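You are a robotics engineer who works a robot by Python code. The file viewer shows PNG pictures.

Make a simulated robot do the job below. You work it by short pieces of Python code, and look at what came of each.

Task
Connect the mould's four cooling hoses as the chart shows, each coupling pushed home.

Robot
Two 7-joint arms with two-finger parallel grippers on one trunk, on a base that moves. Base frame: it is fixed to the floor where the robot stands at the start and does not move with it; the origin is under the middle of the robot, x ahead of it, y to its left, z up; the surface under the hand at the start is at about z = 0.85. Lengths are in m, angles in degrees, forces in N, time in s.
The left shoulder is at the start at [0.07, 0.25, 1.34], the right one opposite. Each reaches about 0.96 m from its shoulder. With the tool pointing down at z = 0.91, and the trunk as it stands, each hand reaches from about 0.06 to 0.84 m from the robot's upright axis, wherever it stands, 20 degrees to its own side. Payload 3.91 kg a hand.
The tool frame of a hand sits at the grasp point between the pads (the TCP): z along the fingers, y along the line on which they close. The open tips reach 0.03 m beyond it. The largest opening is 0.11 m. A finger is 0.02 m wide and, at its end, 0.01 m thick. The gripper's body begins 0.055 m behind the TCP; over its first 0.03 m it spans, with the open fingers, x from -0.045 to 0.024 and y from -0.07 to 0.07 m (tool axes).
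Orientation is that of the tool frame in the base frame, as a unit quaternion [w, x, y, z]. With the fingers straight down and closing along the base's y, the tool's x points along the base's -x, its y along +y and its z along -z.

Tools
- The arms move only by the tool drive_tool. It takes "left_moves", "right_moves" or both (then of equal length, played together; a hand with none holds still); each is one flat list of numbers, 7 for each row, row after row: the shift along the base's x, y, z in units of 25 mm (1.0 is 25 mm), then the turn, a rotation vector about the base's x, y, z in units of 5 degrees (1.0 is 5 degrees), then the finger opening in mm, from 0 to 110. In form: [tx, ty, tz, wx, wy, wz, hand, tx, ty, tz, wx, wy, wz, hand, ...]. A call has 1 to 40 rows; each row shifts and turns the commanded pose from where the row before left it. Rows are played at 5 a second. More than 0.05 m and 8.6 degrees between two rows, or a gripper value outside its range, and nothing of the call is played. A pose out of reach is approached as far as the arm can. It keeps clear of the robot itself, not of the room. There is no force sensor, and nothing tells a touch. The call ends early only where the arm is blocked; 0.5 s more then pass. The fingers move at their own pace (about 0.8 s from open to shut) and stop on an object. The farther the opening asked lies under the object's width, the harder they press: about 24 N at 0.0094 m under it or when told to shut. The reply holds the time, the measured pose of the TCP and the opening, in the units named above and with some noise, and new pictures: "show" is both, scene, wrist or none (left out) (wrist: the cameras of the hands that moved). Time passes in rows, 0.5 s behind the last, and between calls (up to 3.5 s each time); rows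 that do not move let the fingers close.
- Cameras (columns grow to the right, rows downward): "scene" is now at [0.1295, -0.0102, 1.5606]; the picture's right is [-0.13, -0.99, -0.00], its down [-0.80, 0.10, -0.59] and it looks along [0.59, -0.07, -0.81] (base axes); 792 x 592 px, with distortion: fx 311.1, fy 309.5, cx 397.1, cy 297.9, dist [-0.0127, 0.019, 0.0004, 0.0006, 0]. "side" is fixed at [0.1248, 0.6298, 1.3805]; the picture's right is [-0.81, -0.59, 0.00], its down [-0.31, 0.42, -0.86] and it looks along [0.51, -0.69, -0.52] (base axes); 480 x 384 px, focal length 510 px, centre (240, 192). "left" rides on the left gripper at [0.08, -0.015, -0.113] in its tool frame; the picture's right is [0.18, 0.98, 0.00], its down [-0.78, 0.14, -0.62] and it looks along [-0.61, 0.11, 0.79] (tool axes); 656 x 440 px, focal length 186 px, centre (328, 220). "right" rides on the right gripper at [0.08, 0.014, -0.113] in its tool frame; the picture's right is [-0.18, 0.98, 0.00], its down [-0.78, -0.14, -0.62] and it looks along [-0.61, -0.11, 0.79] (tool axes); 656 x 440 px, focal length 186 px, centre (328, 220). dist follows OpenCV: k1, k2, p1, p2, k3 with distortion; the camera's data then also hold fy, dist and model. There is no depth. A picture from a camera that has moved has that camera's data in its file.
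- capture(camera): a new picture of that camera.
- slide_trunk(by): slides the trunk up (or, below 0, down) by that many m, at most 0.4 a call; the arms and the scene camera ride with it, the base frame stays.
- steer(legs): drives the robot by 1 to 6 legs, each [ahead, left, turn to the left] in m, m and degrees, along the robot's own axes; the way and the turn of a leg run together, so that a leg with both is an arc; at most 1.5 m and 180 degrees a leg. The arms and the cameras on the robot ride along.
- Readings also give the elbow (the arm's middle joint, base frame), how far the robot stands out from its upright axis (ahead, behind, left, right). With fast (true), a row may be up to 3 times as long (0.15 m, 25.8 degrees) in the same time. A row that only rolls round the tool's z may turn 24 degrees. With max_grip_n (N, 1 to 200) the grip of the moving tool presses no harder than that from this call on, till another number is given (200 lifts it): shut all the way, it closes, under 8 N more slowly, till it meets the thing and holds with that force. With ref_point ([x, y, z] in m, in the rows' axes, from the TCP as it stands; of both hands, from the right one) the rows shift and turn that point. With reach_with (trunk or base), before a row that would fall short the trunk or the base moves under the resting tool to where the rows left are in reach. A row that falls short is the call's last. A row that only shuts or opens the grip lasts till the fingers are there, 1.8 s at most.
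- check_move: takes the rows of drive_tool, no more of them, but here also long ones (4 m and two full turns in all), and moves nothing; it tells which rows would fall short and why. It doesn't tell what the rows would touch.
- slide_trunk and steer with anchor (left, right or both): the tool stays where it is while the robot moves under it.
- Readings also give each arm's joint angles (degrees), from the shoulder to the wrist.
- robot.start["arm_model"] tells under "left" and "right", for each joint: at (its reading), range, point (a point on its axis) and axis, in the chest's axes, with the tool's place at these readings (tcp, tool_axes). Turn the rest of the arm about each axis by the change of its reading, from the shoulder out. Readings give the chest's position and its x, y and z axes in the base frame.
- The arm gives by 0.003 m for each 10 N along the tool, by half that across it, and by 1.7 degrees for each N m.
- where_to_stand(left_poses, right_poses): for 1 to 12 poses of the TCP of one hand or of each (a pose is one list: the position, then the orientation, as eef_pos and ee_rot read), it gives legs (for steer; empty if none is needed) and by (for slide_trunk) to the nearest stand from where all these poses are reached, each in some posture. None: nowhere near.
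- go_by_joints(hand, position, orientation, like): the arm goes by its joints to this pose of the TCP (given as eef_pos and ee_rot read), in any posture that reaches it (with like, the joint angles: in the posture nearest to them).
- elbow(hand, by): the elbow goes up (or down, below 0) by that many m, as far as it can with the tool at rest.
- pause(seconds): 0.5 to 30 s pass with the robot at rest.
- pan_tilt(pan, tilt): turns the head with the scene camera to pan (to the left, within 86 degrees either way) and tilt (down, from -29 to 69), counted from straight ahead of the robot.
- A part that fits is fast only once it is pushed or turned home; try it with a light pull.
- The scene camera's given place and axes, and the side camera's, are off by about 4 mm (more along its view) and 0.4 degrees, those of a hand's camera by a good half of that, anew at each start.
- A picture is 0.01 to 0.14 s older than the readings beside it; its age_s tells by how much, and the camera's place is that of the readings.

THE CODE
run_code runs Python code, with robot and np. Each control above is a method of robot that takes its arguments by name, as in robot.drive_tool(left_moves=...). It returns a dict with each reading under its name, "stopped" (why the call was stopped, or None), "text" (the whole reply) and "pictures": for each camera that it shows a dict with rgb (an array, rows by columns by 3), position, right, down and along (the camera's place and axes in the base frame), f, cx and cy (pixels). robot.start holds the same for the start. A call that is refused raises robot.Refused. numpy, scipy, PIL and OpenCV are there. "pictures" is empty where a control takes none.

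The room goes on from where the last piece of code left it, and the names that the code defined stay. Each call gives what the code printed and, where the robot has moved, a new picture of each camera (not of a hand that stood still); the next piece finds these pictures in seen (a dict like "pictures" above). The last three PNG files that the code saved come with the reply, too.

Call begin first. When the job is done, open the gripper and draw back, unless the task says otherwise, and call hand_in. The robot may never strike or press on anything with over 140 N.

Request:
begin()

```text
The code runs in /workdir/runs/start0.
clock: 0.0
left_eef_pos: [0.4868, 0.1206, 1.3175]
left_ee_rot: [0.0, -0.001, 1.0, 0.0]
left_gripper_width: 0.1099
left_joint angles: [97.2, 35.0, -71.5, 112.3, -75.5, 108.3, -99.3]
left_elbow: [0.4066, 0.4656, 1.39]
right_eef_pos: [0.4785, -0.2855, 1.2439]
right_ee_rot: [-0.001, -0.001, 1.0, 0.0]
right_gripper_width: 0.1099
right_joint angles: [71.8, 55.7, -51.4, 121.0, -86.9, 115.2, -117.6]
right_elbow: [0.2997, -0.573, 1.2825]
trunk travel left (down, up): [-0.775, 0.165]
robot x, y, heading: [-0.0057, 0.0027, -0.3]
stands out: [0.532, 0.29, 0.54, 0.656]
chest position: [0.0054, -0.0008, 1.3392]
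chest axes: [[1.0, 0.0, -0.0037], [0.0, 1.0, 0.0006], [0.0037, -0.0006, 1.0]]
head pan, tilt: [-7.2, 53.6]
at 0 s; pictures: scene, right, left, side
```

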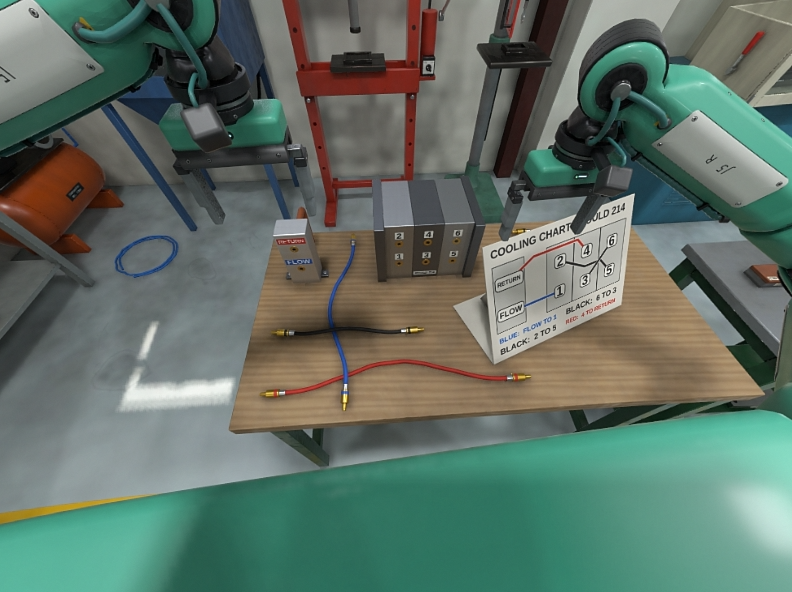

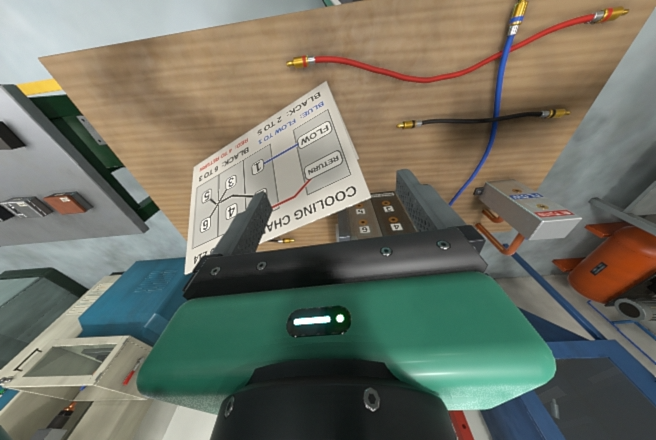

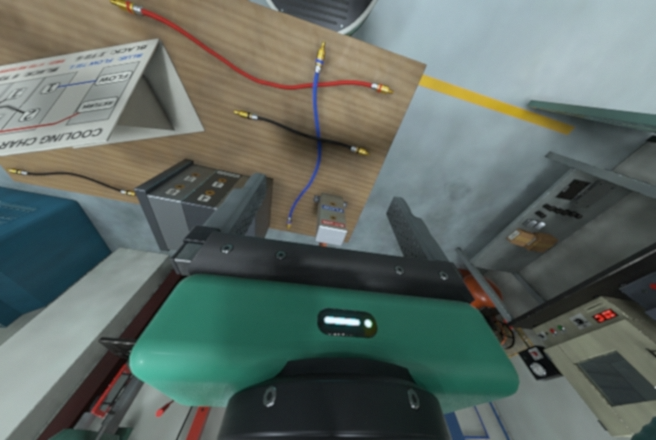

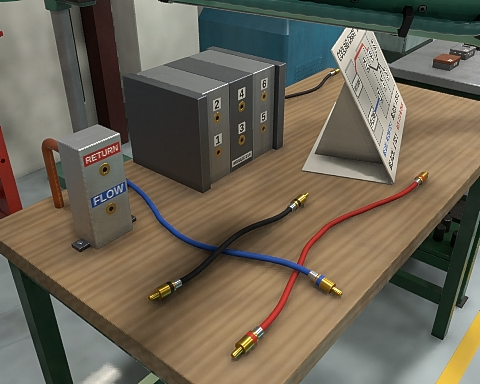

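```python
from PIL import Image
import cv2, json
S=robot.start
print(S.keys())
for k,v in S['pictures'].items():
    print(k,{a:(b if a!='rgb' else b.shape) for a,b in v.items()})
print(S['arm_model'])
def crop(p,box,s,name):
    im=Image.fromarray(p['rgb'] if isinstance(p,dict) else p).crop(box)
    im=im.resize((int(im.width*s),int(im.height*s)),Image.BICUBIC); im.save(name)
crop(S['pictures']['scene'],(440,180,660,380),5,'a.png')
crop(S['pictures']['scene'],(240,160,540,420),4,'b.png')
crop(S['pictures']['side'],(0,0,480,384),3,'c.png')
```

```text
dict_keys(['stopped', 'text', 'clock', 'left_eef_pos', 'left_ee_rot', 'left_gripper_width', 'left_joint angles', 'left_elbow', 'right_eef_pos', 'right_ee_rot', 'right_gripper_width', 'right_joint angles', 'right_elbow', 'trunk travel left (down, up)', 'robot x, y, heading', 'stands out', 'chest position', 'chest axes', 'head pan, tilt', 'pictures', 'arm_model'])
scene {'position': array([ 0.1295, -0.0102,  1.5606]), 'right': array([-1.251e-01, -9.921e-01, -1.000e-04]), 'down': array([-0.8006,  0.101 , -0.5907]), 'along': array([ 0.5861, -0.0738, -0.8069]), 'f': 311.1, 'cx': 397.1, 'cy': 297.9, 'fy': 309.5, 'dist': array([-0.0127,  0.019 ,  0.0004,  0.0006,  0.    ]), 'model': 'radial', 'age_s': 0.091, 'rgb': (592, 792, 3)}
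right {'position': array([ 0.398 , -0.2709,  1.3565]), 'right': array([0.1785, 0.9839, 0.0016]), 'down': array([ 0.7761, -0.1418,  0.6145]), 'along': array([ 0.6048, -0.1085, -0.7889]), 'f': 186.5, 'cx': 328.0, 'cy': 220.0, 'age_s': 0.098, 'rgb': (440, 656, 3)}
left {'position': array([0.4043, 0.1057, 1.4305]), 'right': array([-1.776e-01,  9.841e-01, -7.000e-04]), 'down': array([0.7766, 0.1406, 0.6141]), 'along': array([ 0.6044,  0.1085, -0.7893]), 'f': 186.5, 'cx': 328.0, 'cy': 220.0, 'age_s': 0.104, 'rgb': (440, 656, 3)}
side {'position': array([0.1248, 0.6298, 1.3805]), 'right': array([-0.8064, -0.5914,  0.    ]), 'down': array([-0.3064,  0.4178, -0.8553]), 'along': array([ 0.5058, -0.6897, -0.5182]), 'f': 510.4, 'cx': 240.0, 'cy': 192.0, 'age_s': 0.099, 'rgb': (384, 480, 3)}
{'left': {'at': [97.16, 34.99, -71.5, 112.35, -75.52, 108.33, -99.31], 'range': [[-66.0, 170.0], [-23.0, 147.0], [-147.0, 147.0], [2.0, 144.0], [-164.0, 164.0], [-115.0, 115.0], [-172.0, 172.0]], 'point': [[0.065, 0.1752, 0.0005], [0.065, 0.2508, 0.0004], [0.1625, 0.3196, 0.013], [0.4, 0.4646, 0.0501], [0.4368, 0.3585, 0.0924], [0.4751, 0.1229, 0.1719], [0.4755, 0.1228, 0.1169]], 'axis': [[0.0, -1.0, 0.0006], [-0.1283, 0.0006, 0.9917], [-0.8125, -0.5734, -0.1048], [0.3022, -0.2605, -0.917], [-0.1522, 0.9364, -0.3162], [0.9867, 0.1624, 0.0062], [-0.0064, 0.0007, 1.0]], 'slides': [False, False, False, False, False, False, False], 'tcp': [0.4763, 0.1227, -0.0181], 'tool_axes': [[-1.0, -0.0006, -0.0064], [-0.0006, 1.0, -0.0007], [0.0064, -0.0007, -1.0]]}, 'right': {'at': [71.83, 55.75, -51.37, 120.97, -86.91, 115.17, -117.57], 'range': [[-66.0, 170.0], [-23.0, 147.0], [-147.0, 147.0], [2.0, 144.0], [-164.0, 164.0], [-115.0, 115.0], [-172.0, 172.0]], 'point': [[0.065, -0.1736, 0.0007], [0.065, -0.2492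, 0.0007], [0.1293, -0.3484, -0.02], [0.2953, -0.5711, -0.0606], [0.3621, -0.4857, -0.0089], [0.4668, -0.2838, 0.0986], [0.4671, -0.2838, 0.0436]], 'axis': [[0.0, -1.0, 0.0006], [-0.3083, -0.0006, -0.9513], [0.5354, -0.8267, -0.173], [-0.2501, -0.3508, 0.9024], [0.4162, 0.8025, 0.4274], [-0.8864, 0.4629, -0.006], [0.0064, -0.0008, -1.0]], 'slides': [False, False, False, False, False, False, False], 'tcp': [0.468, -0.2839, -0.0914], 'tool_axes': [[-1.0, 0.0, -0.0064], [0.0, 1.0, -0.0008], [0.0064, -0.0008, -1.0]]}}
at 0 s; pictures: a.png, b.png, c.png
```

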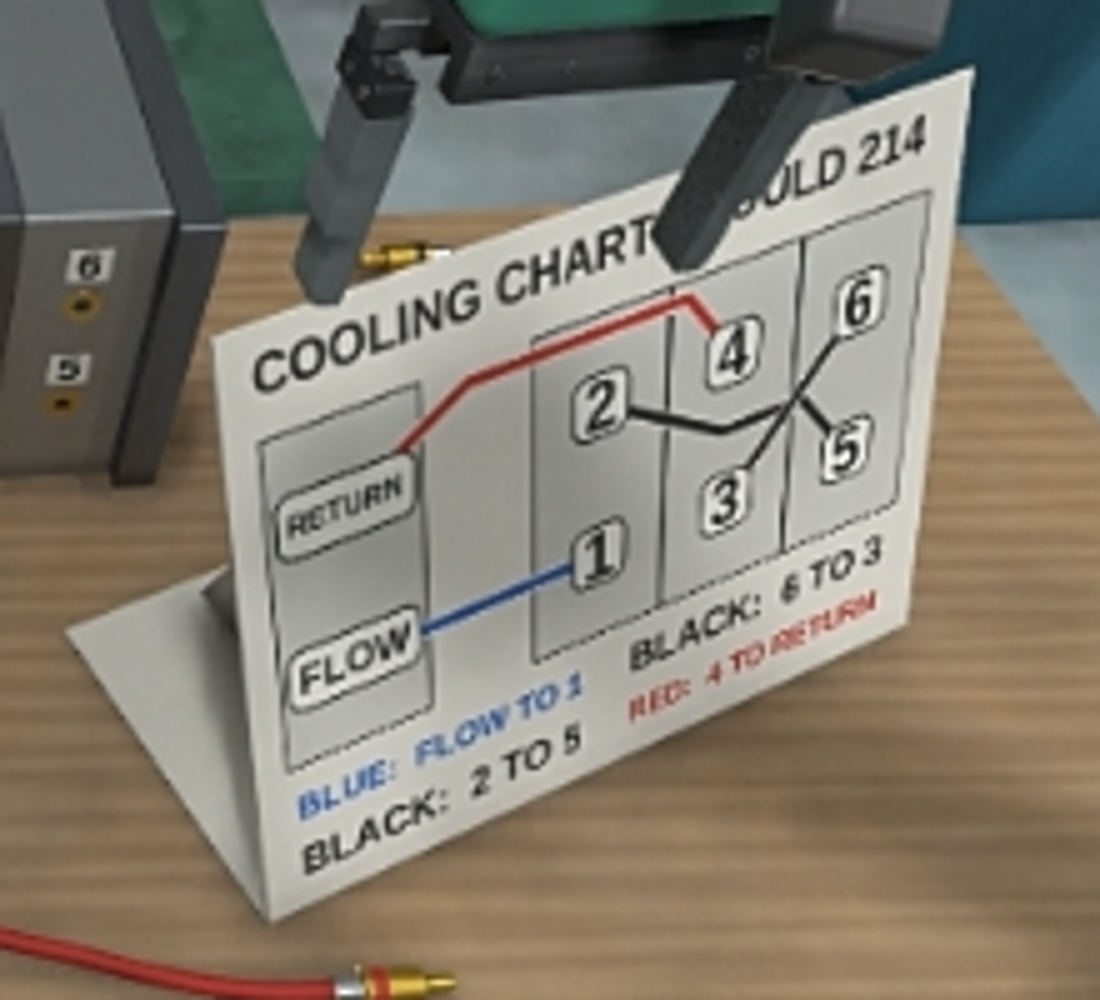

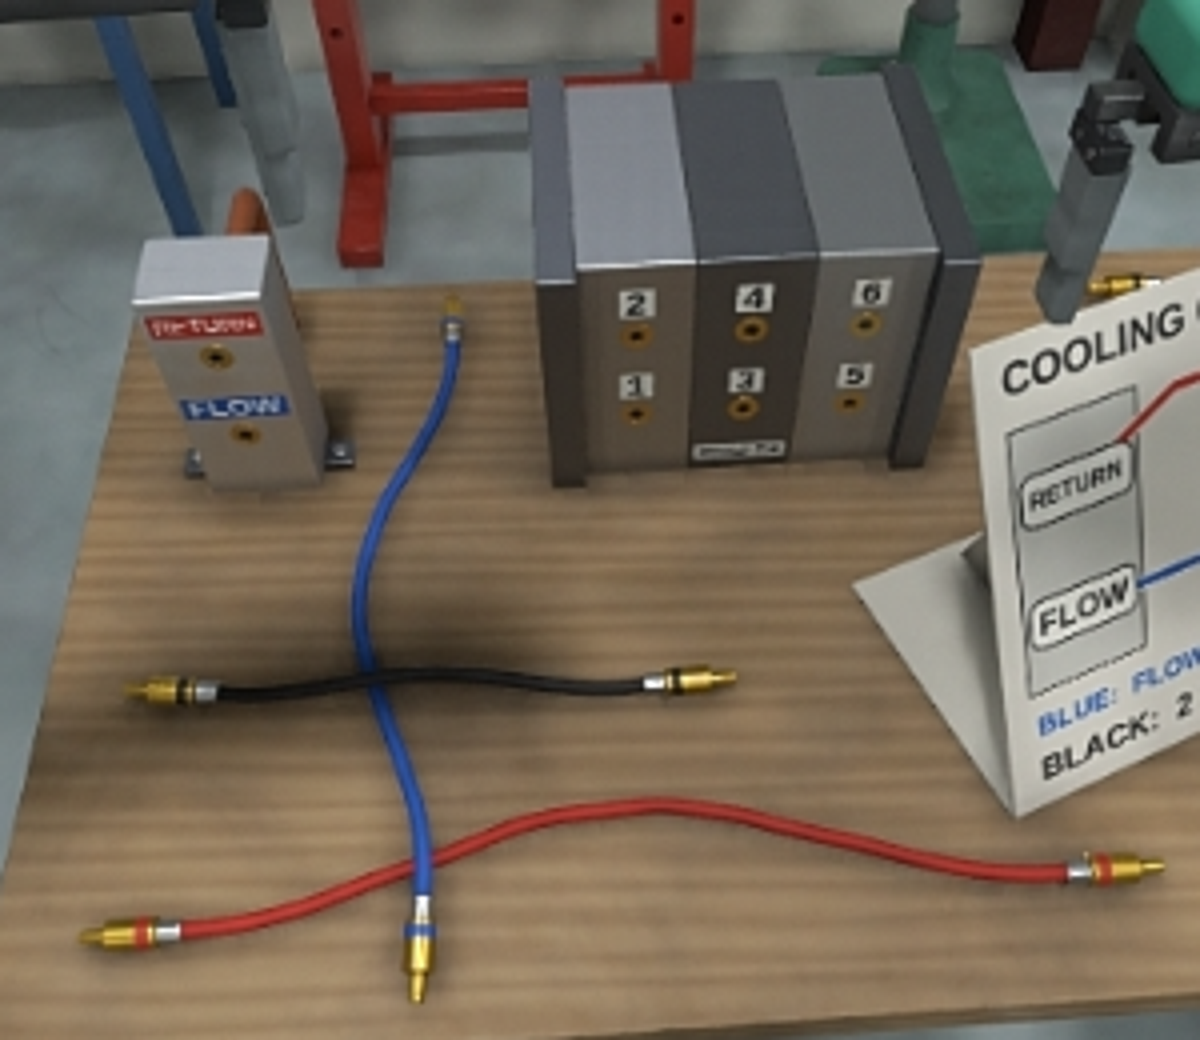

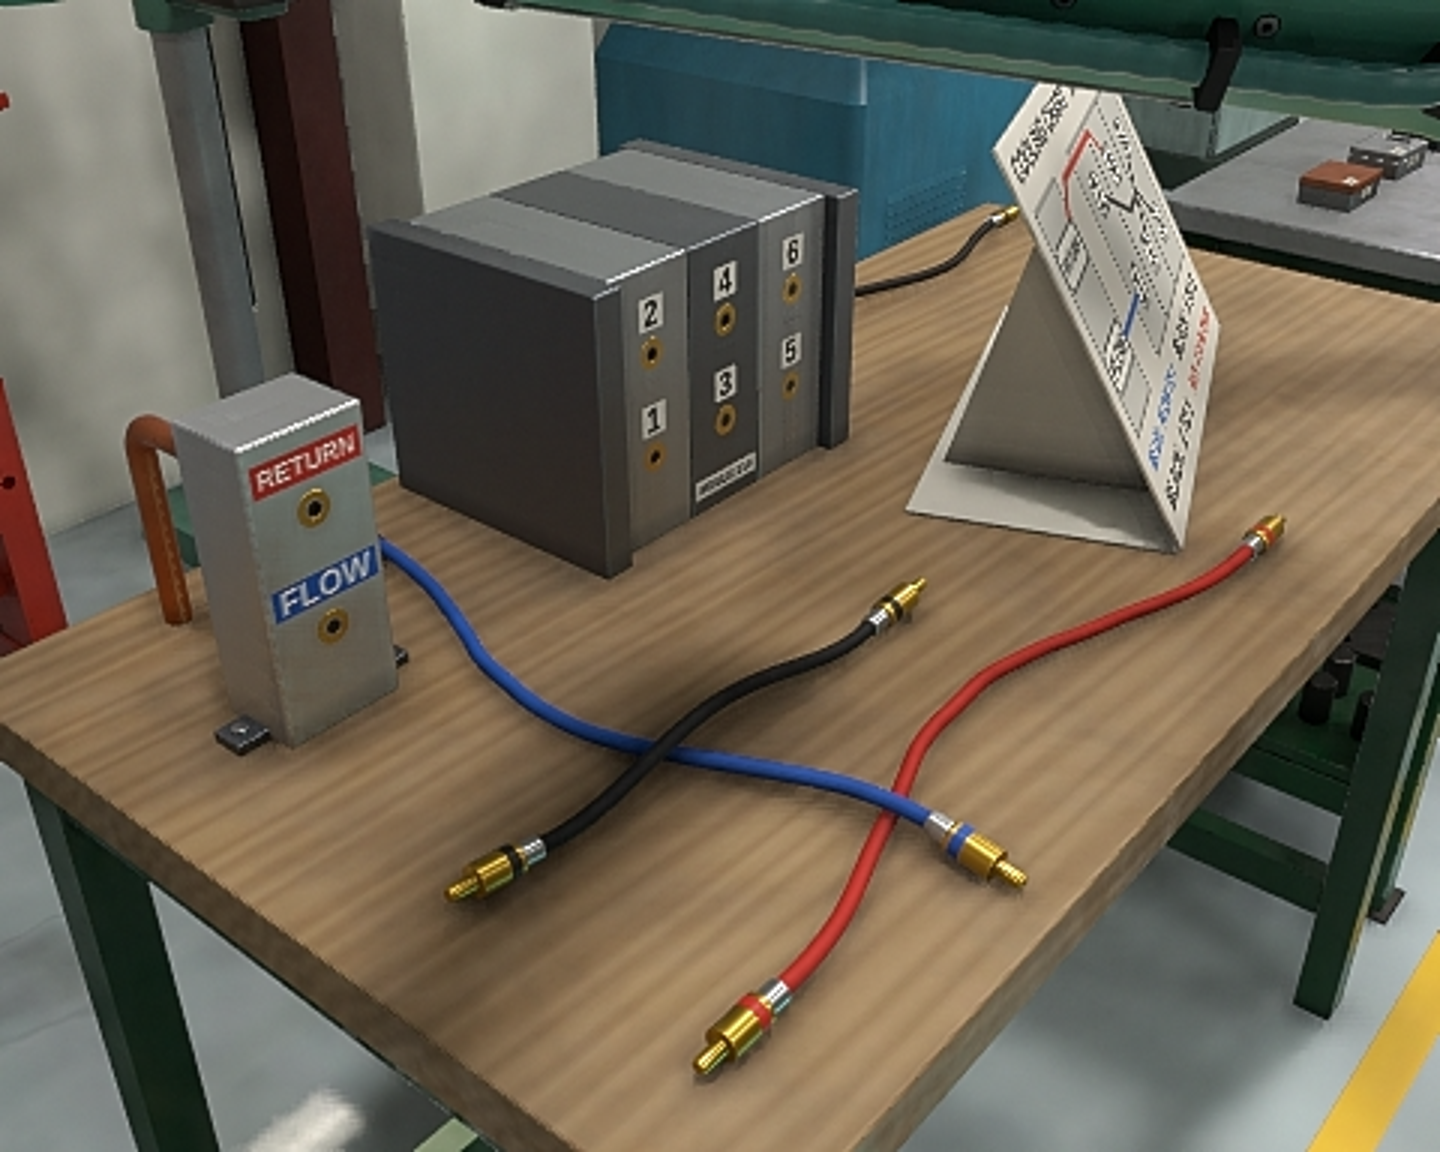

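```python
from scipy.spatial.transform import Rotation as Rot
np.set_printoptions(precision=4,suppress=True,linewidth=160)
def camR(p):
    R=np.array([p['right'],p['down'],p['along']],float).T
    u,s,vt=np.linalg.svd(R); return u@vt
def Kof(p): return np.array([[p['f'],0,p['cx']],[0,p.get('fy',p['f']),p['cy']],[0,0,1.]])
def ray(p,uv):
    d=np.array(p.get('dist',np.zeros(5)),float)
    n=cv2.undistortPoints(np.array(uv,float).reshape(1,1,2),Kof(p),d).ravel()
    v=camR(p)@np.array([n[0],n[1],1.]); return np.array(p['position'],float),v/np.linalg.norm(v)
def proj(p,X):
    X=np.atleast_2d(np.array(X,float)); c=(X-p['position'])@camR(p)
    d=np.array(p.get('dist',np.zeros(5)),float)
    uv,_=cv2.projectPoints(c,np.zeros(3),np.zeros(3),Kof(p),d); return uv.reshape(-1,2).squeeze()
def onz(p,uv,z):
    o,v=ray(p,uv); return o+v*(z-o[2])/v[2]
def onplane(p,uv,P,n):
    o,v=ray(p,uv); return o+v*((np.array(P)-o)@n)/(v@n)
def tri(obs):
    A=np.zeros((3,3));b=np.zeros(3);rs=[]
    for p,uv in obs:
        o,v=ray(p,uv);M=np.eye(3)-np.outer(v,v);A+=M;b+=M@o;rs.append((o,M))
    X=np.linalg.solve(A,b); return X,[round(float(np.linalg.norm(M@(X-o))*1000),1) for o,M in rs]
P0=S['pictures']; sc=P0['scene']; sd=P0['side']
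def B(u,v): return (240+u/4-.5,160+v/4-.5)
def C(u,v): return (u/3-.5,v/3-.5)
feat={'2':((636,336),(652,353)),'4':((751,330),(725,318)),'6':((866,325),(792,289)),'1':((636,413),(654,456)),'3':((743,407),(725,419)),'5':((850,402),(790,385)),
'RET':((216,357),(313,508)),'FLOW':((245,434),(332,626)),
'blkLtip':((126,691),(447,896)),'blkRtip':((735,677),(926,582)),'blueNtip':((417,1002),(1026,882)),'redLtip':((82,937),(698,1070)),'redRtip':((1165,866),(1284,519)),
'chartFL':((1017,817),(1182,551)),'chartBL':((853,586),(907,511)),'chartTL':((972,350),(993,151)),
'mouldBL':((553,487),(610,576)),'mouldTL':((537,282),(594,297)),'mouldTR':((978,262),(857,190)),'mouldBR':((922,466),(848,440)),
'manTL':((133,303),(238,452)),'manTR':((261,300),(359,401)),'manBR':((322,484),(398,688))}
F={}
for k,(a,b) in feat.items():
    F[k],e=tri([(sc,B(*a)),(sd,C(*b))]); print(k,F[k],e)
for uv in [(229,430),(765,396),(631,223),(275,233)]: print(onz(sc,uv,0.85))
crop(P0['left'],(0,0,440,260),3,'a.png')
crop(P0['right'],(240,0,656,260),3,'b.png')
```

```text
2 [ 0.7102 -0.088   0.9934] [3.8, 3.8]
4 [ 0.7058 -0.1624  0.9944] [3.4, 3.4]
6 [ 0.7019 -0.2379  0.9933] [3.6, 3.6]
1 [ 0.7114 -0.0885  0.9184] [4.0, 4.0]
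3 [ 0.707  -0.1632  0.9188] [4.2, 4.2]
5 [ 0.7023 -0.2382  0.919 ] [4.1, 4.1]
RET [0.7271 0.1807 0.9917] [3.6, 3.6]
FLOW [0.7272 0.1807 0.917 ] [4.0, 4.0]
blkLtip [0.5636 0.2606 0.8641] [2.8, 2.8]
blkRtip [ 0.5211 -0.1281  0.868 ] [4.3, 4.3]
blueNtip [0.3437 0.0809 0.8596] [3.4, 3.4]
redLtip [0.4047 0.2697 0.8584] [3.3, 3.3]
redRtip [ 0.3656 -0.3565  0.8628] [4.5, 4.5]
chartFL [ 0.409  -0.2821  0.8571] [4.4, 4.4]
chartBL [ 0.5897 -0.2232  0.8559] [4.1, 4.1]
chartTL [ 0.5539 -0.2373  1.1158] [3.0, 3.0]
mouldBL [ 0.7017 -0.0267  0.8577] [4.2, 4.2]
mouldTL [ 0.7039 -0.0269  1.0517] [3.5, 3.5]
mouldTR [ 0.6858 -0.2941  1.0539] [3.6, 3.6]
mouldBR [ 0.6882 -0.2988  0.8551] [5.5, 5.5]
manTL [0.7302 0.218  1.0392] [3.6, 3.6]
manTR [0.725  0.1413 1.0392] [2.4, 2.4]
manBR [0.7285 0.1406 0.8525] [5.5, 5.5]
[0.3385 0.3298 0.85  ]
[ 0.2686 -0.864   0.85  ]
[ 0.8637 -0.9133  0.85  ]
[0.966  0.2973 0.85  ]
at 0 s; pictures: a.png, b.png
```

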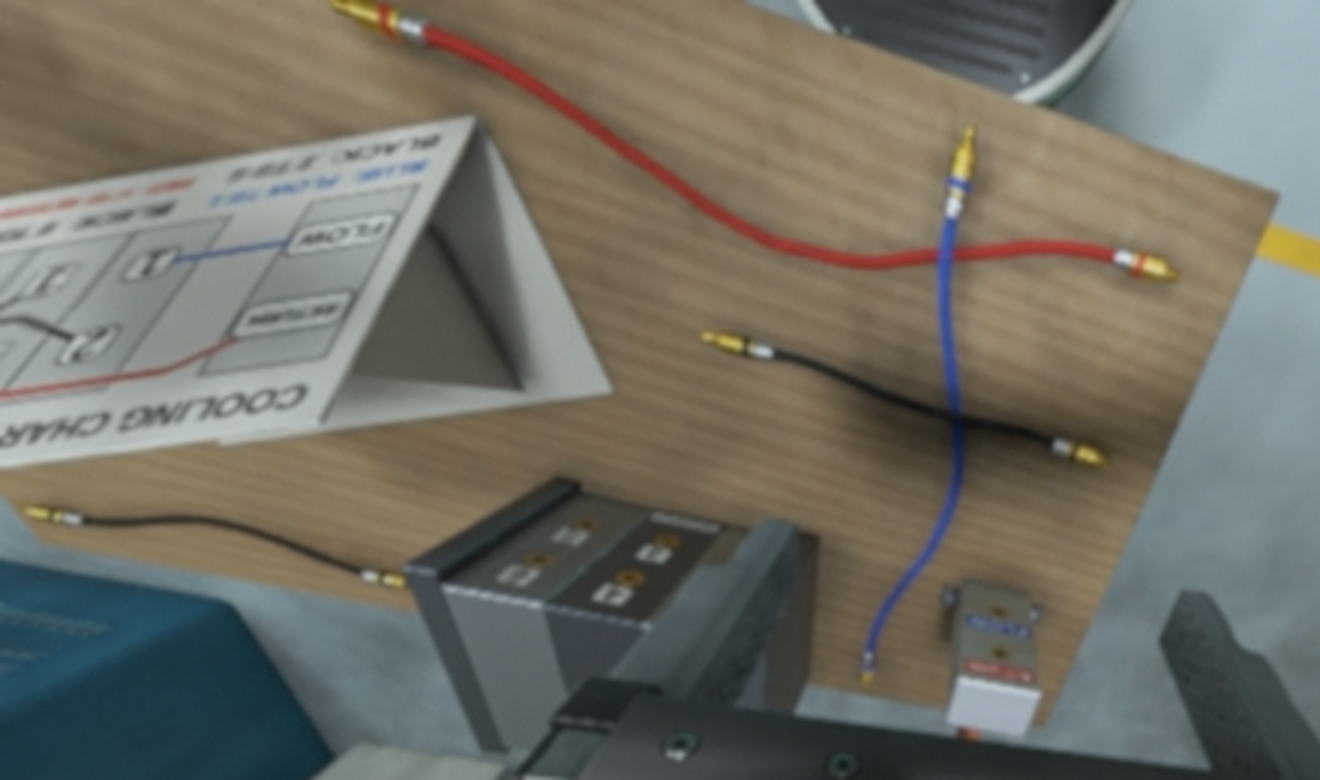

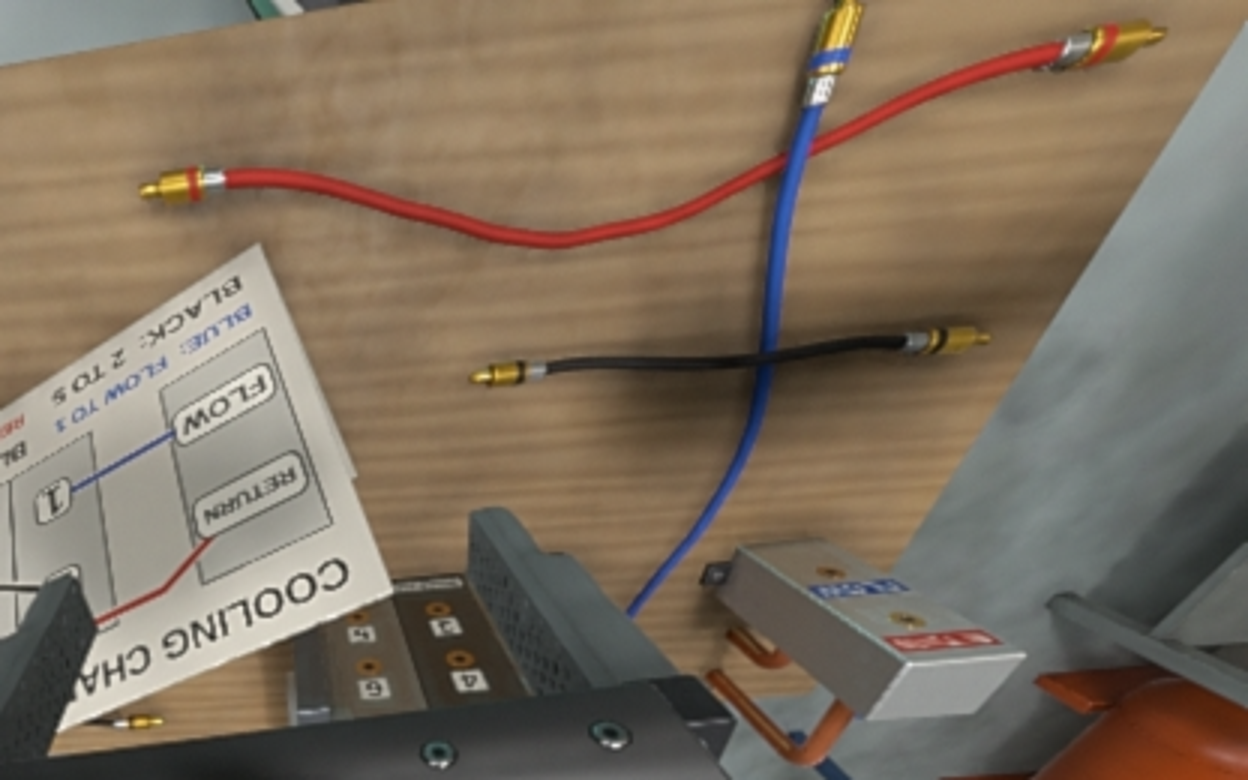

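```python
from scipy.optimize import least_squares
def q2R(q): return Rot.from_quat([q[1],q[2],q[3],q[0]]).as_matrix()
def R2q(R):
    x,y,z,w=Rot.from_matrix(R).as_quat(); return [float(w),float(x),float(y),float(z)]
def rv(v,deg=True): return Rot.from_rotvec(np.radians(v) if deg else v).as_matrix()
def unit(v): v=np.array(v,float); return v/np.linalg.norm(v)
last=S
def pose(h,r=None):
    r=r or last; return np.array(r[h+'_eef_pos'],float),q2R(r[h+'_ee_rot'])
cmd={h:list(pose(h)) for h in('left','right')}
grip={'left':110.,'right':110.}
AM=S['arm_model']
def chest(r=None):
    r=r or last; R=np.array(r['chest axes'],float).T; u,s,vt=np.linalg.svd(R); return np.array(r['chest position'],float),u@vt
def fk(h,q,ch=None):
    m=AM[h]; R=np.eye(3); t=np.zeros(3); pts=[]
    for i in range(7):
        a=unit(m['axis'][i]); p=np.array(m['point'][i]); pts.append(R@p+t)
        Ri=Rot.from_rotvec(a*np.radians(q[i]-m['at'][i])).as_matrix()
        t=R@(p-Ri@p)+t; R=R@Ri
    c,Rc=ch or chest()
    return c+Rc@(R@np.array(m['tcp'])+t), Rc@R@np.array(m['tool_axes']).T, c+np.array(pts)@Rc.T
for h in('left','right'):
    p,R,pts=fk(h,S[h+'_joint angles']); print(p,pose(h)[0]); print(pts)
print(S['text'])
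crop(sc,(140,0,340,240),5,'a.png')
crop(sc,(490,10,700,250),5,'b.png')
for a,b in [((27,513),(1018,212))]:
    print(tri([(P0['left'],C(*a)),(sd,C(*b))]))
print(onz(P0['right'],C(162,720),0.86),onz(sc,B(1088,286),0.86),onz(P0['left'],C(27,513),0.86),onz(sc,B(452,298),0.86))
```

```text
[0.4819 0.1219 1.3198] [0.4868 0.1206 1.3175]
[[0.0704 0.1744 1.3396]
 [0.0704 0.25   1.3395]
 [0.1679 0.3188 1.3519]
 [0.4055 0.4638 1.3883]
 [0.4426 0.3578 1.4305]
 [0.4813 0.1222 1.5098]
 [0.4815 0.1221 1.4548]]
[ 0.4728 -0.2843  1.2455] [ 0.4785 -0.2855  1.2439]
[[ 0.0704 -0.1744  1.3396]
 [ 0.0704 -0.25    1.3395]
 [ 0.1347 -0.3491  1.3185]
 [ 0.3007 -0.5717  1.2769]
 [ 0.3676 -0.4862  1.3284]
 [ 0.4725 -0.2842  1.4355]
 [ 0.4726 -0.2842  1.3805]]
clock: 0.0
left_eef_pos: [0.4868, 0.1206, 1.3175]
left_ee_rot: [0.0, -0.001, 1.0, 0.0]
left_gripper_width: 0.1099
left_joint angles: [97.2, 35.0, -71.5, 112.3, -75.5, 108.3, -99.3]
left_elbow: [0.4066, 0.4656, 1.39]
right_eef_pos: [0.4785, -0.2855, 1.2439]
right_ee_rot: [-0.001, -0.001, 1.0, 0.0]
right_gripper_width: 0.1099
right_joint angles: [71.8, 55.7, -51.4, 121.0, -86.9, 115.2, -117.6]
right_elbow: [0.2997, -0.573, 1.2825]
trunk travel left (down, up): [-0.775, 0.165]
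robot x, y, heading: [-0.0057, 0.0027, -0.3]
stands out: [0.532, 0.29, 0.54, 0.656]
chest position: [0.0054, -0.0008, 1.3392]
chest axes: [[1.0, 0.0, -0.0037], [0.0, 1.0, 0.0006], [0.0037, -0.0006, 1.0]]
head pan, tilt: [-7.2, 53.6]
(array([ 0.8223, -0.8584,  0.8632]), [1.3, 1.3])
[ 0.687  -1.3441  0.86  ] [ 0.8655 -0.4858  0.86  ] [ 0.8257 -0.8629  0.86  ] [0.9168 0.0386 0.86  ]
at 0 s; pictures: a.png, b.png
```

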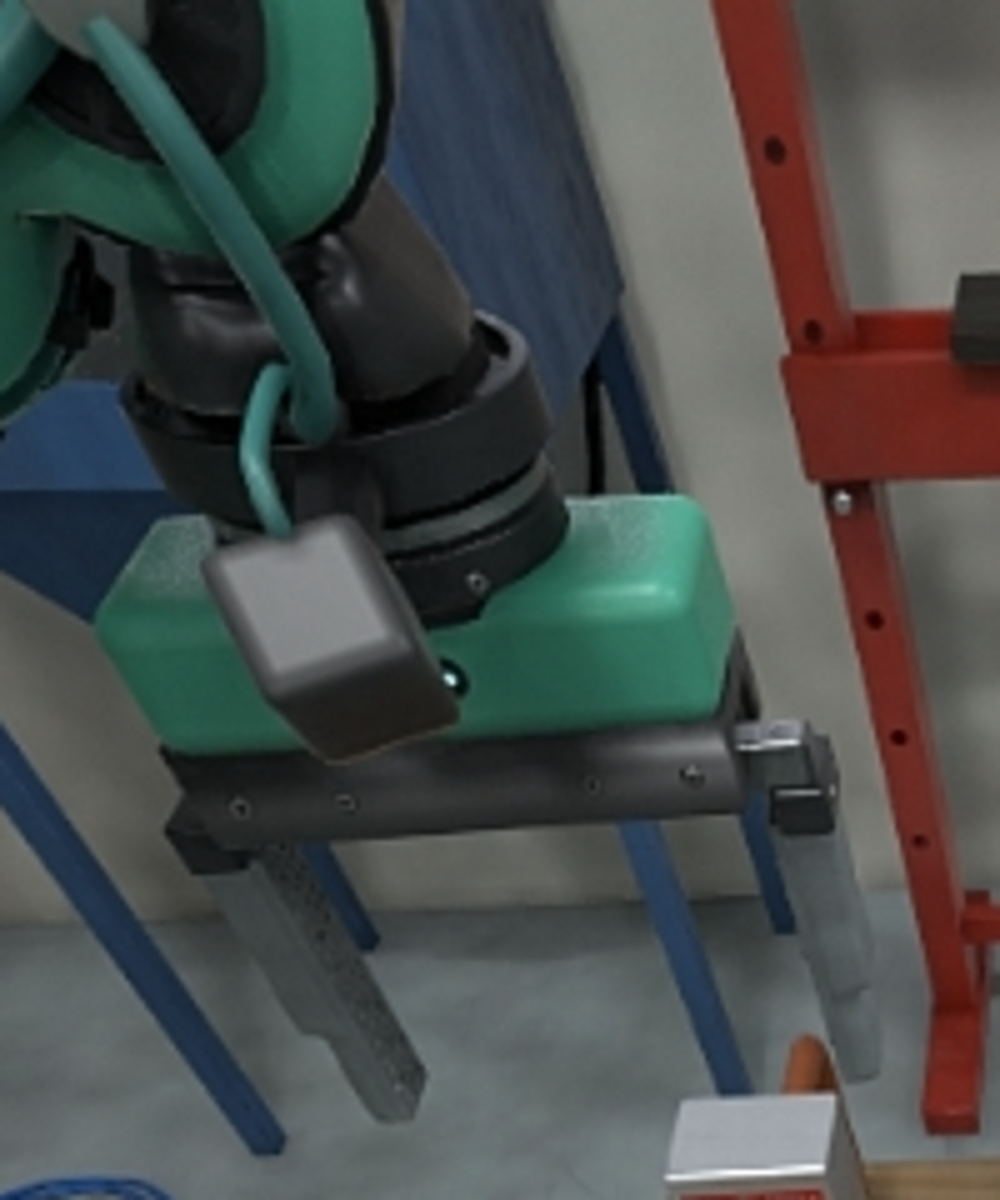

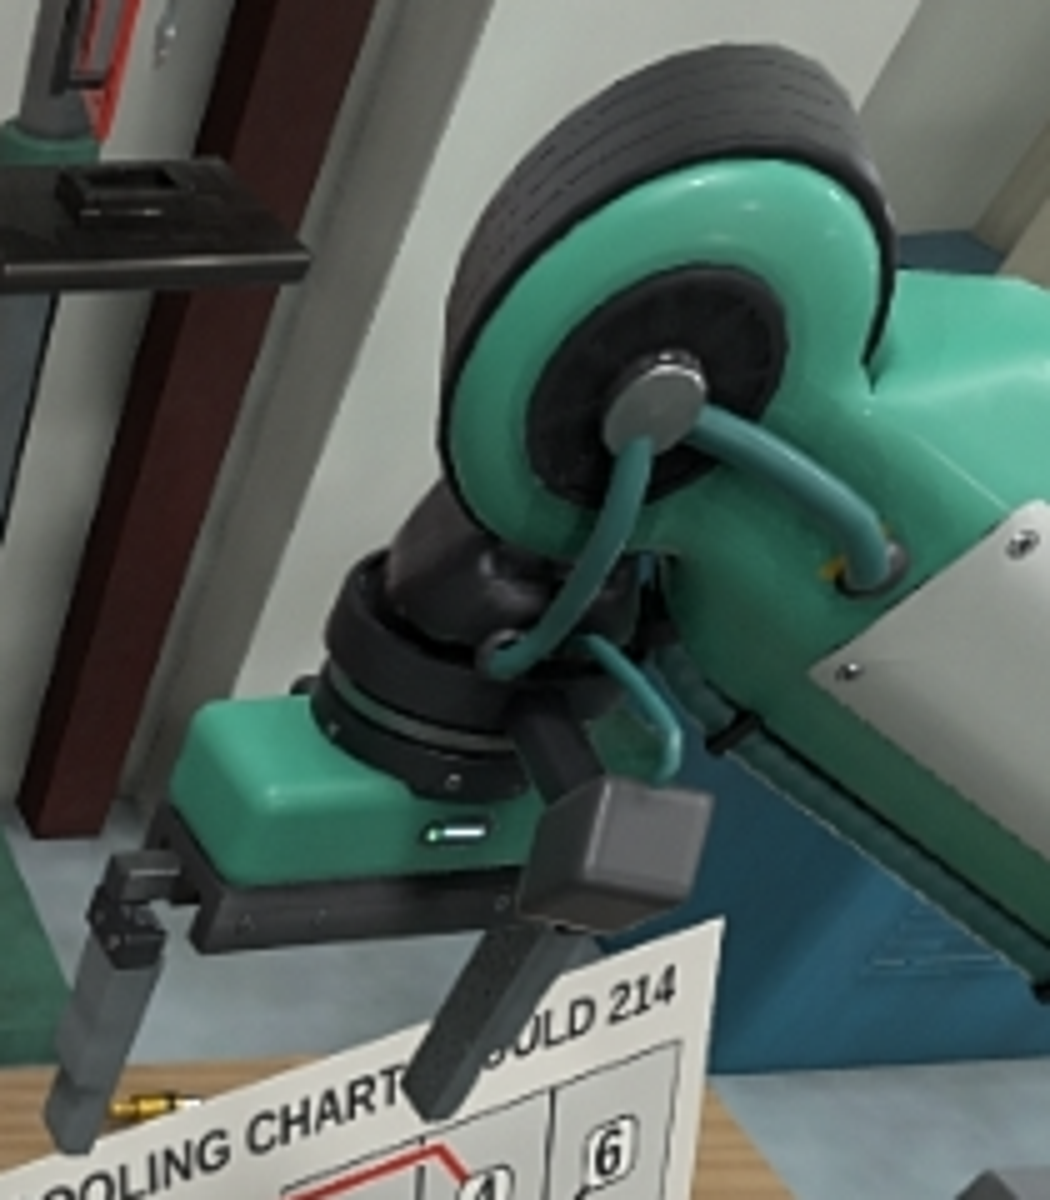

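```python
LOG=[]
def upd(r):
    global last
    last=r
    if r.get('stopped'): print('STOPPED:',r['stopped'])
    return r
def path_rows(h,wps,v=0.025,w=6.,g=None,start=None,ease=True):
    """wps: list of (p,R). rows of at most v m and w deg."""
    p0,R0=start or cmd[h]; rows=[]; g=grip[h] if g is None else g
    for k,(p1,R1) in enumerate(wps):
        p1=p0 if p1 is None else np.array(p1,float); R1=R0 if R1 is None else R1
        d=p1-p0; r=np.degrees(Rot.from_matrix(R1@R0.T).as_rotvec())
        n=max(1,int(np.ceil(max(np.linalg.norm(d)/v,np.linalg.norm(r)/w)-1e-9)))
        wt=[1.]*n
        if ease and n>=3:
            if k==0: wt=[.5,.5]+wt[1:]
            if k==len(wps)-1: wt=wt[:-1]+[.6,.4]
        wt=np.array(wt)/sum(wt)
        for a in wt: rows.append([*(d*a/0.025),*(r*a/5),g])
        p0,R0=p1,R1
    return rows,(p0,R0)
def resync(h): cmd[h]=list(pose(h))
def report(h):
    p,R=pose(h); e=p-cmd[h][0]; a=np.degrees(Rot.from_matrix(R@cmd[h][1].T).as_rotvec())
    print(h,'pos',p,'err mm',(e*1000).round(1),'deg',a.round(2),'grip',last[h+'_gripper_width'],'q',last[h+'_joint angles'])
def move(h,wps,v=0.025,w=6.,g=None,show=None,quiet=False,ease=True,**kw):
    if isinstance(wps,tuple): wps=[wps]
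    rows,end=path_rows(h,wps,v,w,g,ease=ease)
    if g is not None: grip[h]=g
    for i in range(0,len(rows),40):
        a={h+'_moves':[float(x) for r in rows[i:i+40] for x in r]}
        if show and i+40>=len(rows): a['show']=show
        r=upd(robot.drive_tool(**a,**kw))
        if r.get('stopped'):
            print(r['text']); resync(h); return r
    cmd[h]=list(end)
    if not quiet: report(h)
    return r
def check(h,wps,v=0.045,w=8.):
    if isinstance(wps,tuple): wps=[wps]
    rows,end=path_rows(h,wps,v,w,ease=False)
    r=robot.check_move(**{h+'_moves':[float(x) for r in rows[:40] for x in r]}); print(len(rows),'rows:',r['text'])
def setgrip(h,g,**kw):
    grip[h]=g; r=upd(robot.drive_tool(**{h+'_moves':[0,0,0,0,0,0,float(g)]},**kw)); print(h,'grip',r[h+'_gripper_width']); return r
def cap(c):
    r=robot.capture(camera=c); p=r['pictures'][c]
    for h in('left','right'):
        if h+'_eef_pos' in r: p[h+'_pose']=pose(h,r)
    return p
def toolR(yaw,tilt,roll=0.):
    """plug direction at heading yaw; hand leans back from upright by tilt; roll about the plug axis (+: hand leans to the plug's left)"""
    return rv([0,0,yaw])@rv([-roll,0,0])@rv([0,-tilt,0])@np.diag([-1.,1,-1])
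print(toolR(0,35)); print(toolR(0,35,50))
tgt=(np.array([0.60,0.0,1.05]),toolR(-15,35))
check('left',tgt)
r=move('left',tgt)
p=cap('left'); print(p.keys())
```

```text
[[-0.8192  0.      0.5736]
 [ 0.      1.      0.    ]
 [-0.5736  0.     -0.8192]]
[[-0.8192  0.      0.5736]
 [-0.4394  0.6428 -0.6275]
 [-0.3687 -0.766  -0.5265]]
7 rows: every row is in reach
left pos [0.599  0.0008 1.0509] err mm [-1.   0.8  0.9] deg [-0.08  0.15  0.03] grip 0.1099 q [81.1, 23.5, -99.0, 107.1, -136.5, 71.0, -100.8]
dict_keys(['position', 'right', 'down', 'along', 'f', 'cx', 'cy', 'age_s', 'rgb'])
at 4 s; pictures: scene, left, side
```

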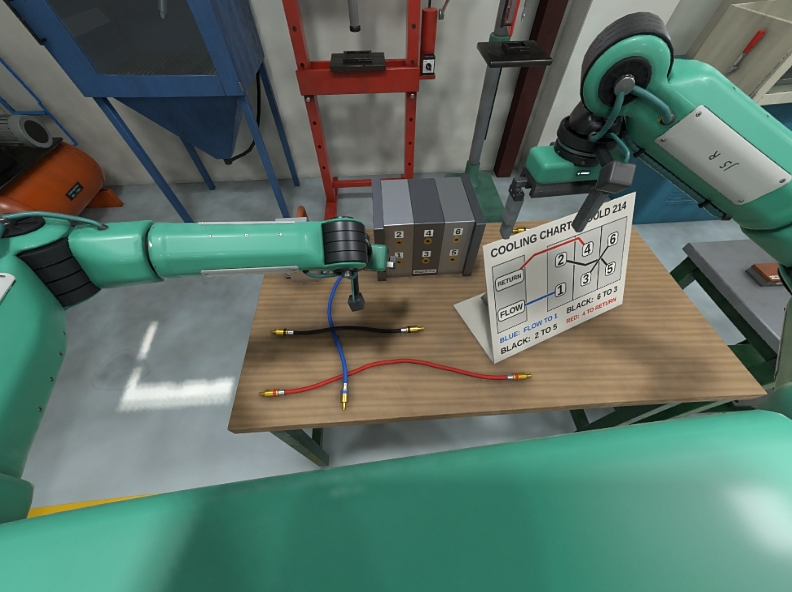

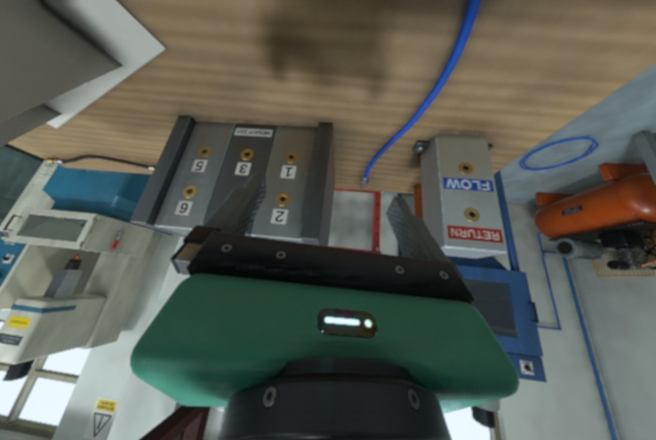

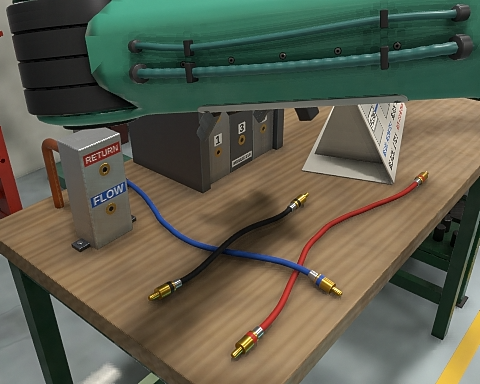

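```python
for i in range(4):
    r=robot.capture(camera='left'); p=r['pictures']['left']; print(p['position'],p['along'],p['right'],p['age_s'])
print(r.keys(), r['text'])
for i in range(4):
    r=upd(robot.pause(seconds=0.5)); print(r['left_eef_pos'],r['left_ee_rot'],r['robot x, y, heading'],r['chest position'])
def shot(c,n=3):
    ps=[robot.capture(camera=c)['pictures'][c] for i in range(n)]
    p=dict(ps[-1]); p['rgb']=np.mean([q['rgb'].astype(float) for q in ps],0).round().astype(np.uint8)
    for k in('position','right','down','along'): p[k]=np.mean([q[k] for q in ps],0)
    p['cam']=c
    return p
CL=[]
for pos,R in [((0.62,-0.03,1.0),toolR(-15,40)),((0.63,-0.10,1.04),toolR(-20,35,20)),((0.64,0.08,1.03),toolR(0,35))]:
    move('left',(pos,R)); robot.pause(seconds=0.5); CL.append(shot('left'))
Image.fromarray(np.vstack([c['rgb'] for c in CL])).save('a.png')
```

```text
[0.4673 0.019  1.0993] [ 0.9427 -0.1382 -0.3037] [ 0.1117  0.9883 -0.1032] 0.087
[0.4673 0.019  1.0993] [ 0.9427 -0.1382 -0.3037] [ 0.1117  0.9883 -0.1032] 0.087
[0.4673 0.019  1.0993] [ 0.9427 -0.1382 -0.3037] [ 0.1117  0.9883 -0.1032] 0.087
[0.4673 0.019  1.0993] [ 0.9427 -0.1382 -0.3037] [ 0.1117  0.9883 -0.1032] 0.087
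dict_keys(['stopped', 'text', 'taken', 'pictures']) taken
[0.5993, 0.0009, 1.0509] [0.297, 0.124, 0.946, -0.04] [-0.0057, 0.0027, -0.3] [0.0044, -0.0014, 1.3345]
[0.5993, 0.0009, 1.0509] [0.297, 0.124, 0.946, -0.04] [-0.0057, 0.0027, -0.3] [0.0044, -0.0014, 1.3345]
[0.5993, 0.0009, 1.0509] [0.297, 0.124, 0.946, -0.04] [-0.0057, 0.0027, -0.3] [0.0044, -0.0014, 1.3345]
[0.5993, 0.0009, 1.0509] [0.296, 0.124, 0.946, -0.04] [-0.0057, 0.0027, -0.3] [0.0044, -0.0014, 1.3345]
left pos [ 0.6167 -0.0297  1.0001] err mm [-3.3  0.3  0.1] deg [ 0.08  0.23 -0.27] grip 0.1099 q [76.0, 18.7, -101.7, 100.2, -147.4, 66.8, -97.1]
left pos [ 0.6279 -0.1006  1.0409] err mm [-2.1 -0.6  0.9] deg [ 0.11 -0.23  0.17] grip 0.1099 q [75.7, 16.5, -93.7, 93.8, -131.0, 51.5, -104.2]
left pos [0.6388 0.0804 1.0295] err mm [-1.2  0.4 -0.5] deg [ 0.07 -0.02 -0.22] grip 0.1099 q [79.6, 29.4, -99.4, 103.8, -138.4, 72.4, -94.4]
at 13 s; pictures: scene, left, side, a.png
```

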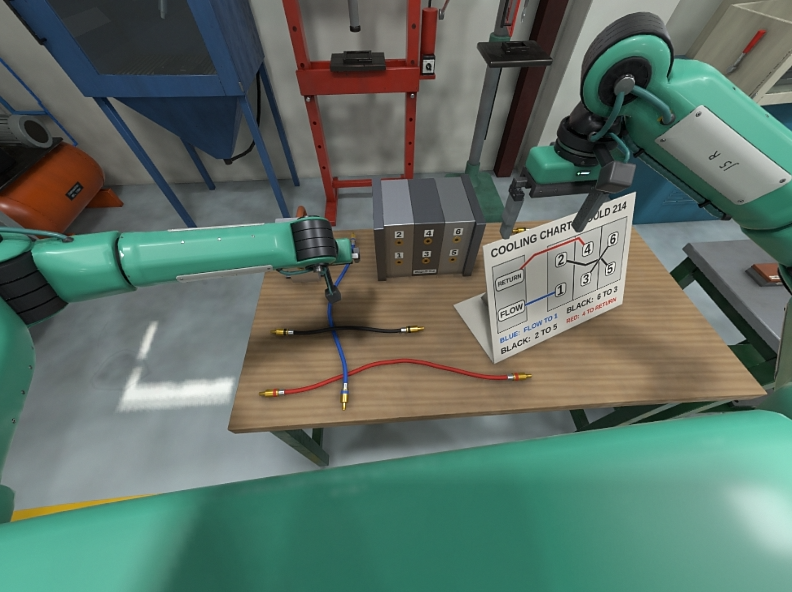

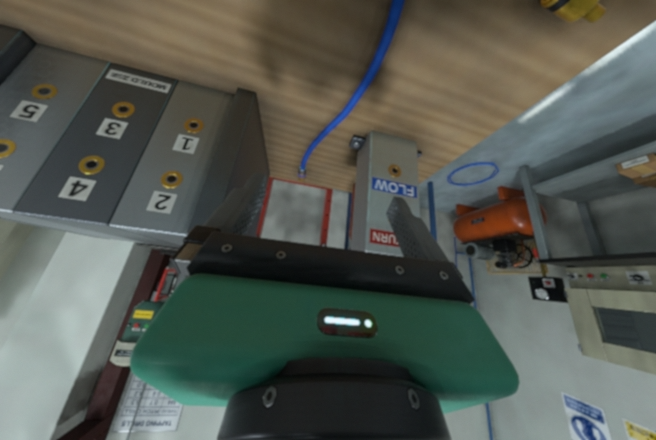

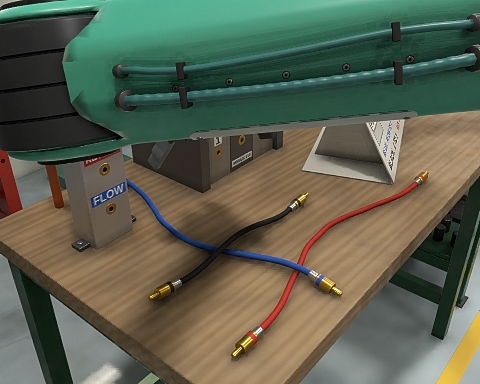

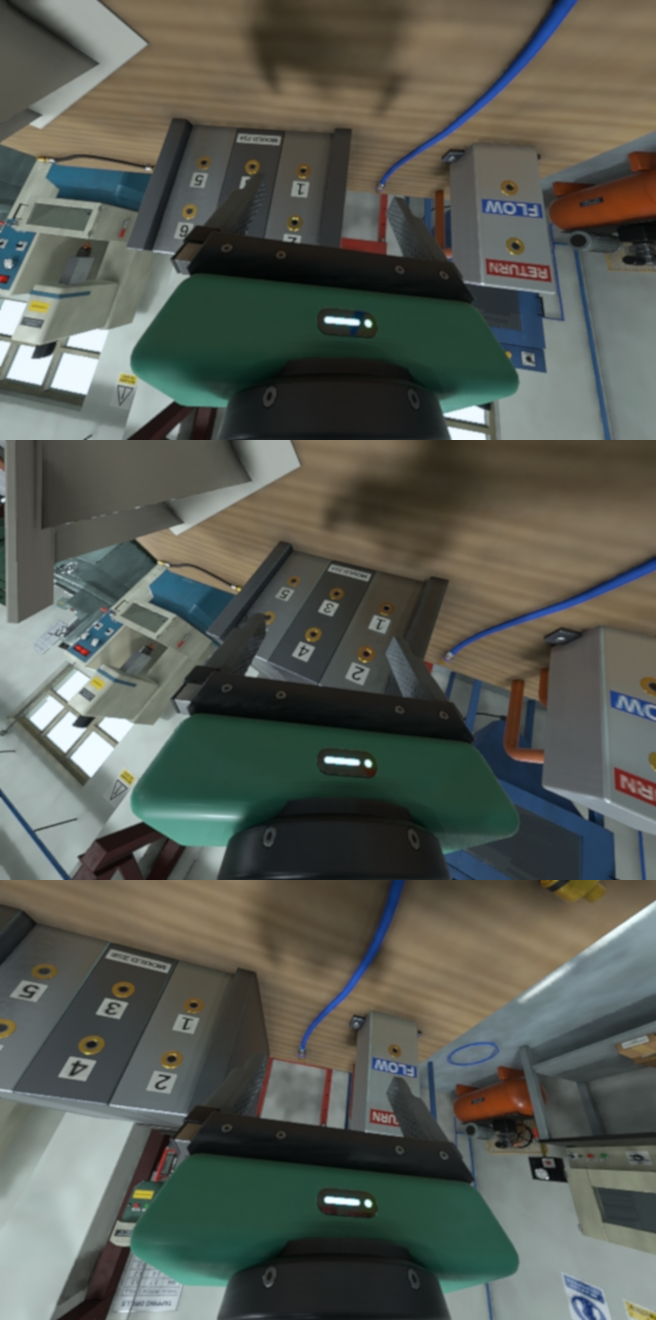

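```python
def shot(c,wait=0.5):
    if wait: upd(robot.pause(seconds=wait))
    p=dict(robot.capture(camera=c)['pictures'][c]); p['cam']=c
    p['left_pose']=pose('left'); p['right_pose']=pose('right')
    return p
for pos,R in [((0.64,0.06,1.06),toolR(10,60)),((0.60,-0.04,1.0),toolR(-40,45,10)),((0.64,-0.06,1.05),toolR(-5,15)),((0.62,-0.10,1.0),toolR(-10,40,45)),((0.60,0.0,1.05),toolR(-10,40,-25))]:
    move('left',(pos,R)); CL.append(shot('left'))
def ortho(p,c,u,v,su,sv,res=0.0005):
    a=np.arange(-su/2,su/2+1e-9,res); b=np.arange(-sv/2,sv/2+1e-9,res)
    A,Bb=np.meshgrid(a,b); X=np.array(c)+A[...,None]*np.array(u)+Bb[...,None]*np.array(v)
    cc=(X-p['position'])@camR(p); z=np.maximum(cc[...,2],1e-3); x=cc[...,0]/z; y=cc[...,1]/z
    d=p.get('dist',np.zeros(5)); r2=x*x+y*y; k=1+d[0]*r2+d[1]*r2*r2
    xd=x*k+2*d[2]*x*y+d[3]*(r2+2*x*x); yd=y*k+d[2]*(r2+2*y*y)+2*d[3]*x*y
    K=Kof(p)
    return cv2.remap(p['rgb'],(K[0,0]*xd+K[0,2]).astype(np.float32),(K[1,1]*yd+K[1,2]).astype(np.float32),cv2.INTER_CUBIC)
yawM=-3.3
nM=rv([0,0,yawM])@np.array([1.,0,0]); uM=rv([0,0,yawM])@np.array([0,-1.,0]); vM=np.array([0,0,-1.])
names=['1','2','3','4','5','6','FLOW','RET']
tiles=[np.hstack([ortho(p,F[k],uM,vM,0.05,0.05,0.0004) for k in names]) for p in CL+[sc,sd]]
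Image.fromarray(np.vstack(tiles)).save('a.png')
```

```text
left pos [0.6368 0.0608 1.0619] err mm [-3.2  0.8  1.9] deg [ 0.29 -0.11 -0.16] grip 0.1099 q [81.1, 22.6, -107.1, 107.6, -163.9, 88.7, -71.6]
left pos [ 0.5967 -0.0371  1.0002] err mm [-3.3  2.9  0.2] deg [-0.14 -0.29 -0.18] grip 0.1099 q [86.1, 22.8, -117.7, 101.9, -150.6, 30.8, -96.6]
left pos [ 0.6378 -0.058   1.0512] err mm [-2.2  2.   1.2] deg [-0.04 -0.07  0.02] grip 0.1099 q [99.4, 4.1, -119.2, 82.5, -92.1, 58.5, -104.5]
left pos [ 0.6188 -0.0981  0.9992] err mm [-1.2  1.9 -0.8] deg [ 0.14 -0.34 -0.03] grip 0.1099 q [70.8, 20.3, -101.6, 95.2, -162.9, 31.7, -58.0]
left pos [0.5983 0.0013 1.0514] err mm [-1.7  1.3  1.4] deg [-0.   -0.05 -0.18] grip 0.1099 q [99.4, 5.1, -124.5, 103.3, -131.0, 79.6, -87.1]
at 28 s; pictures: scene, left, side, a.png
```

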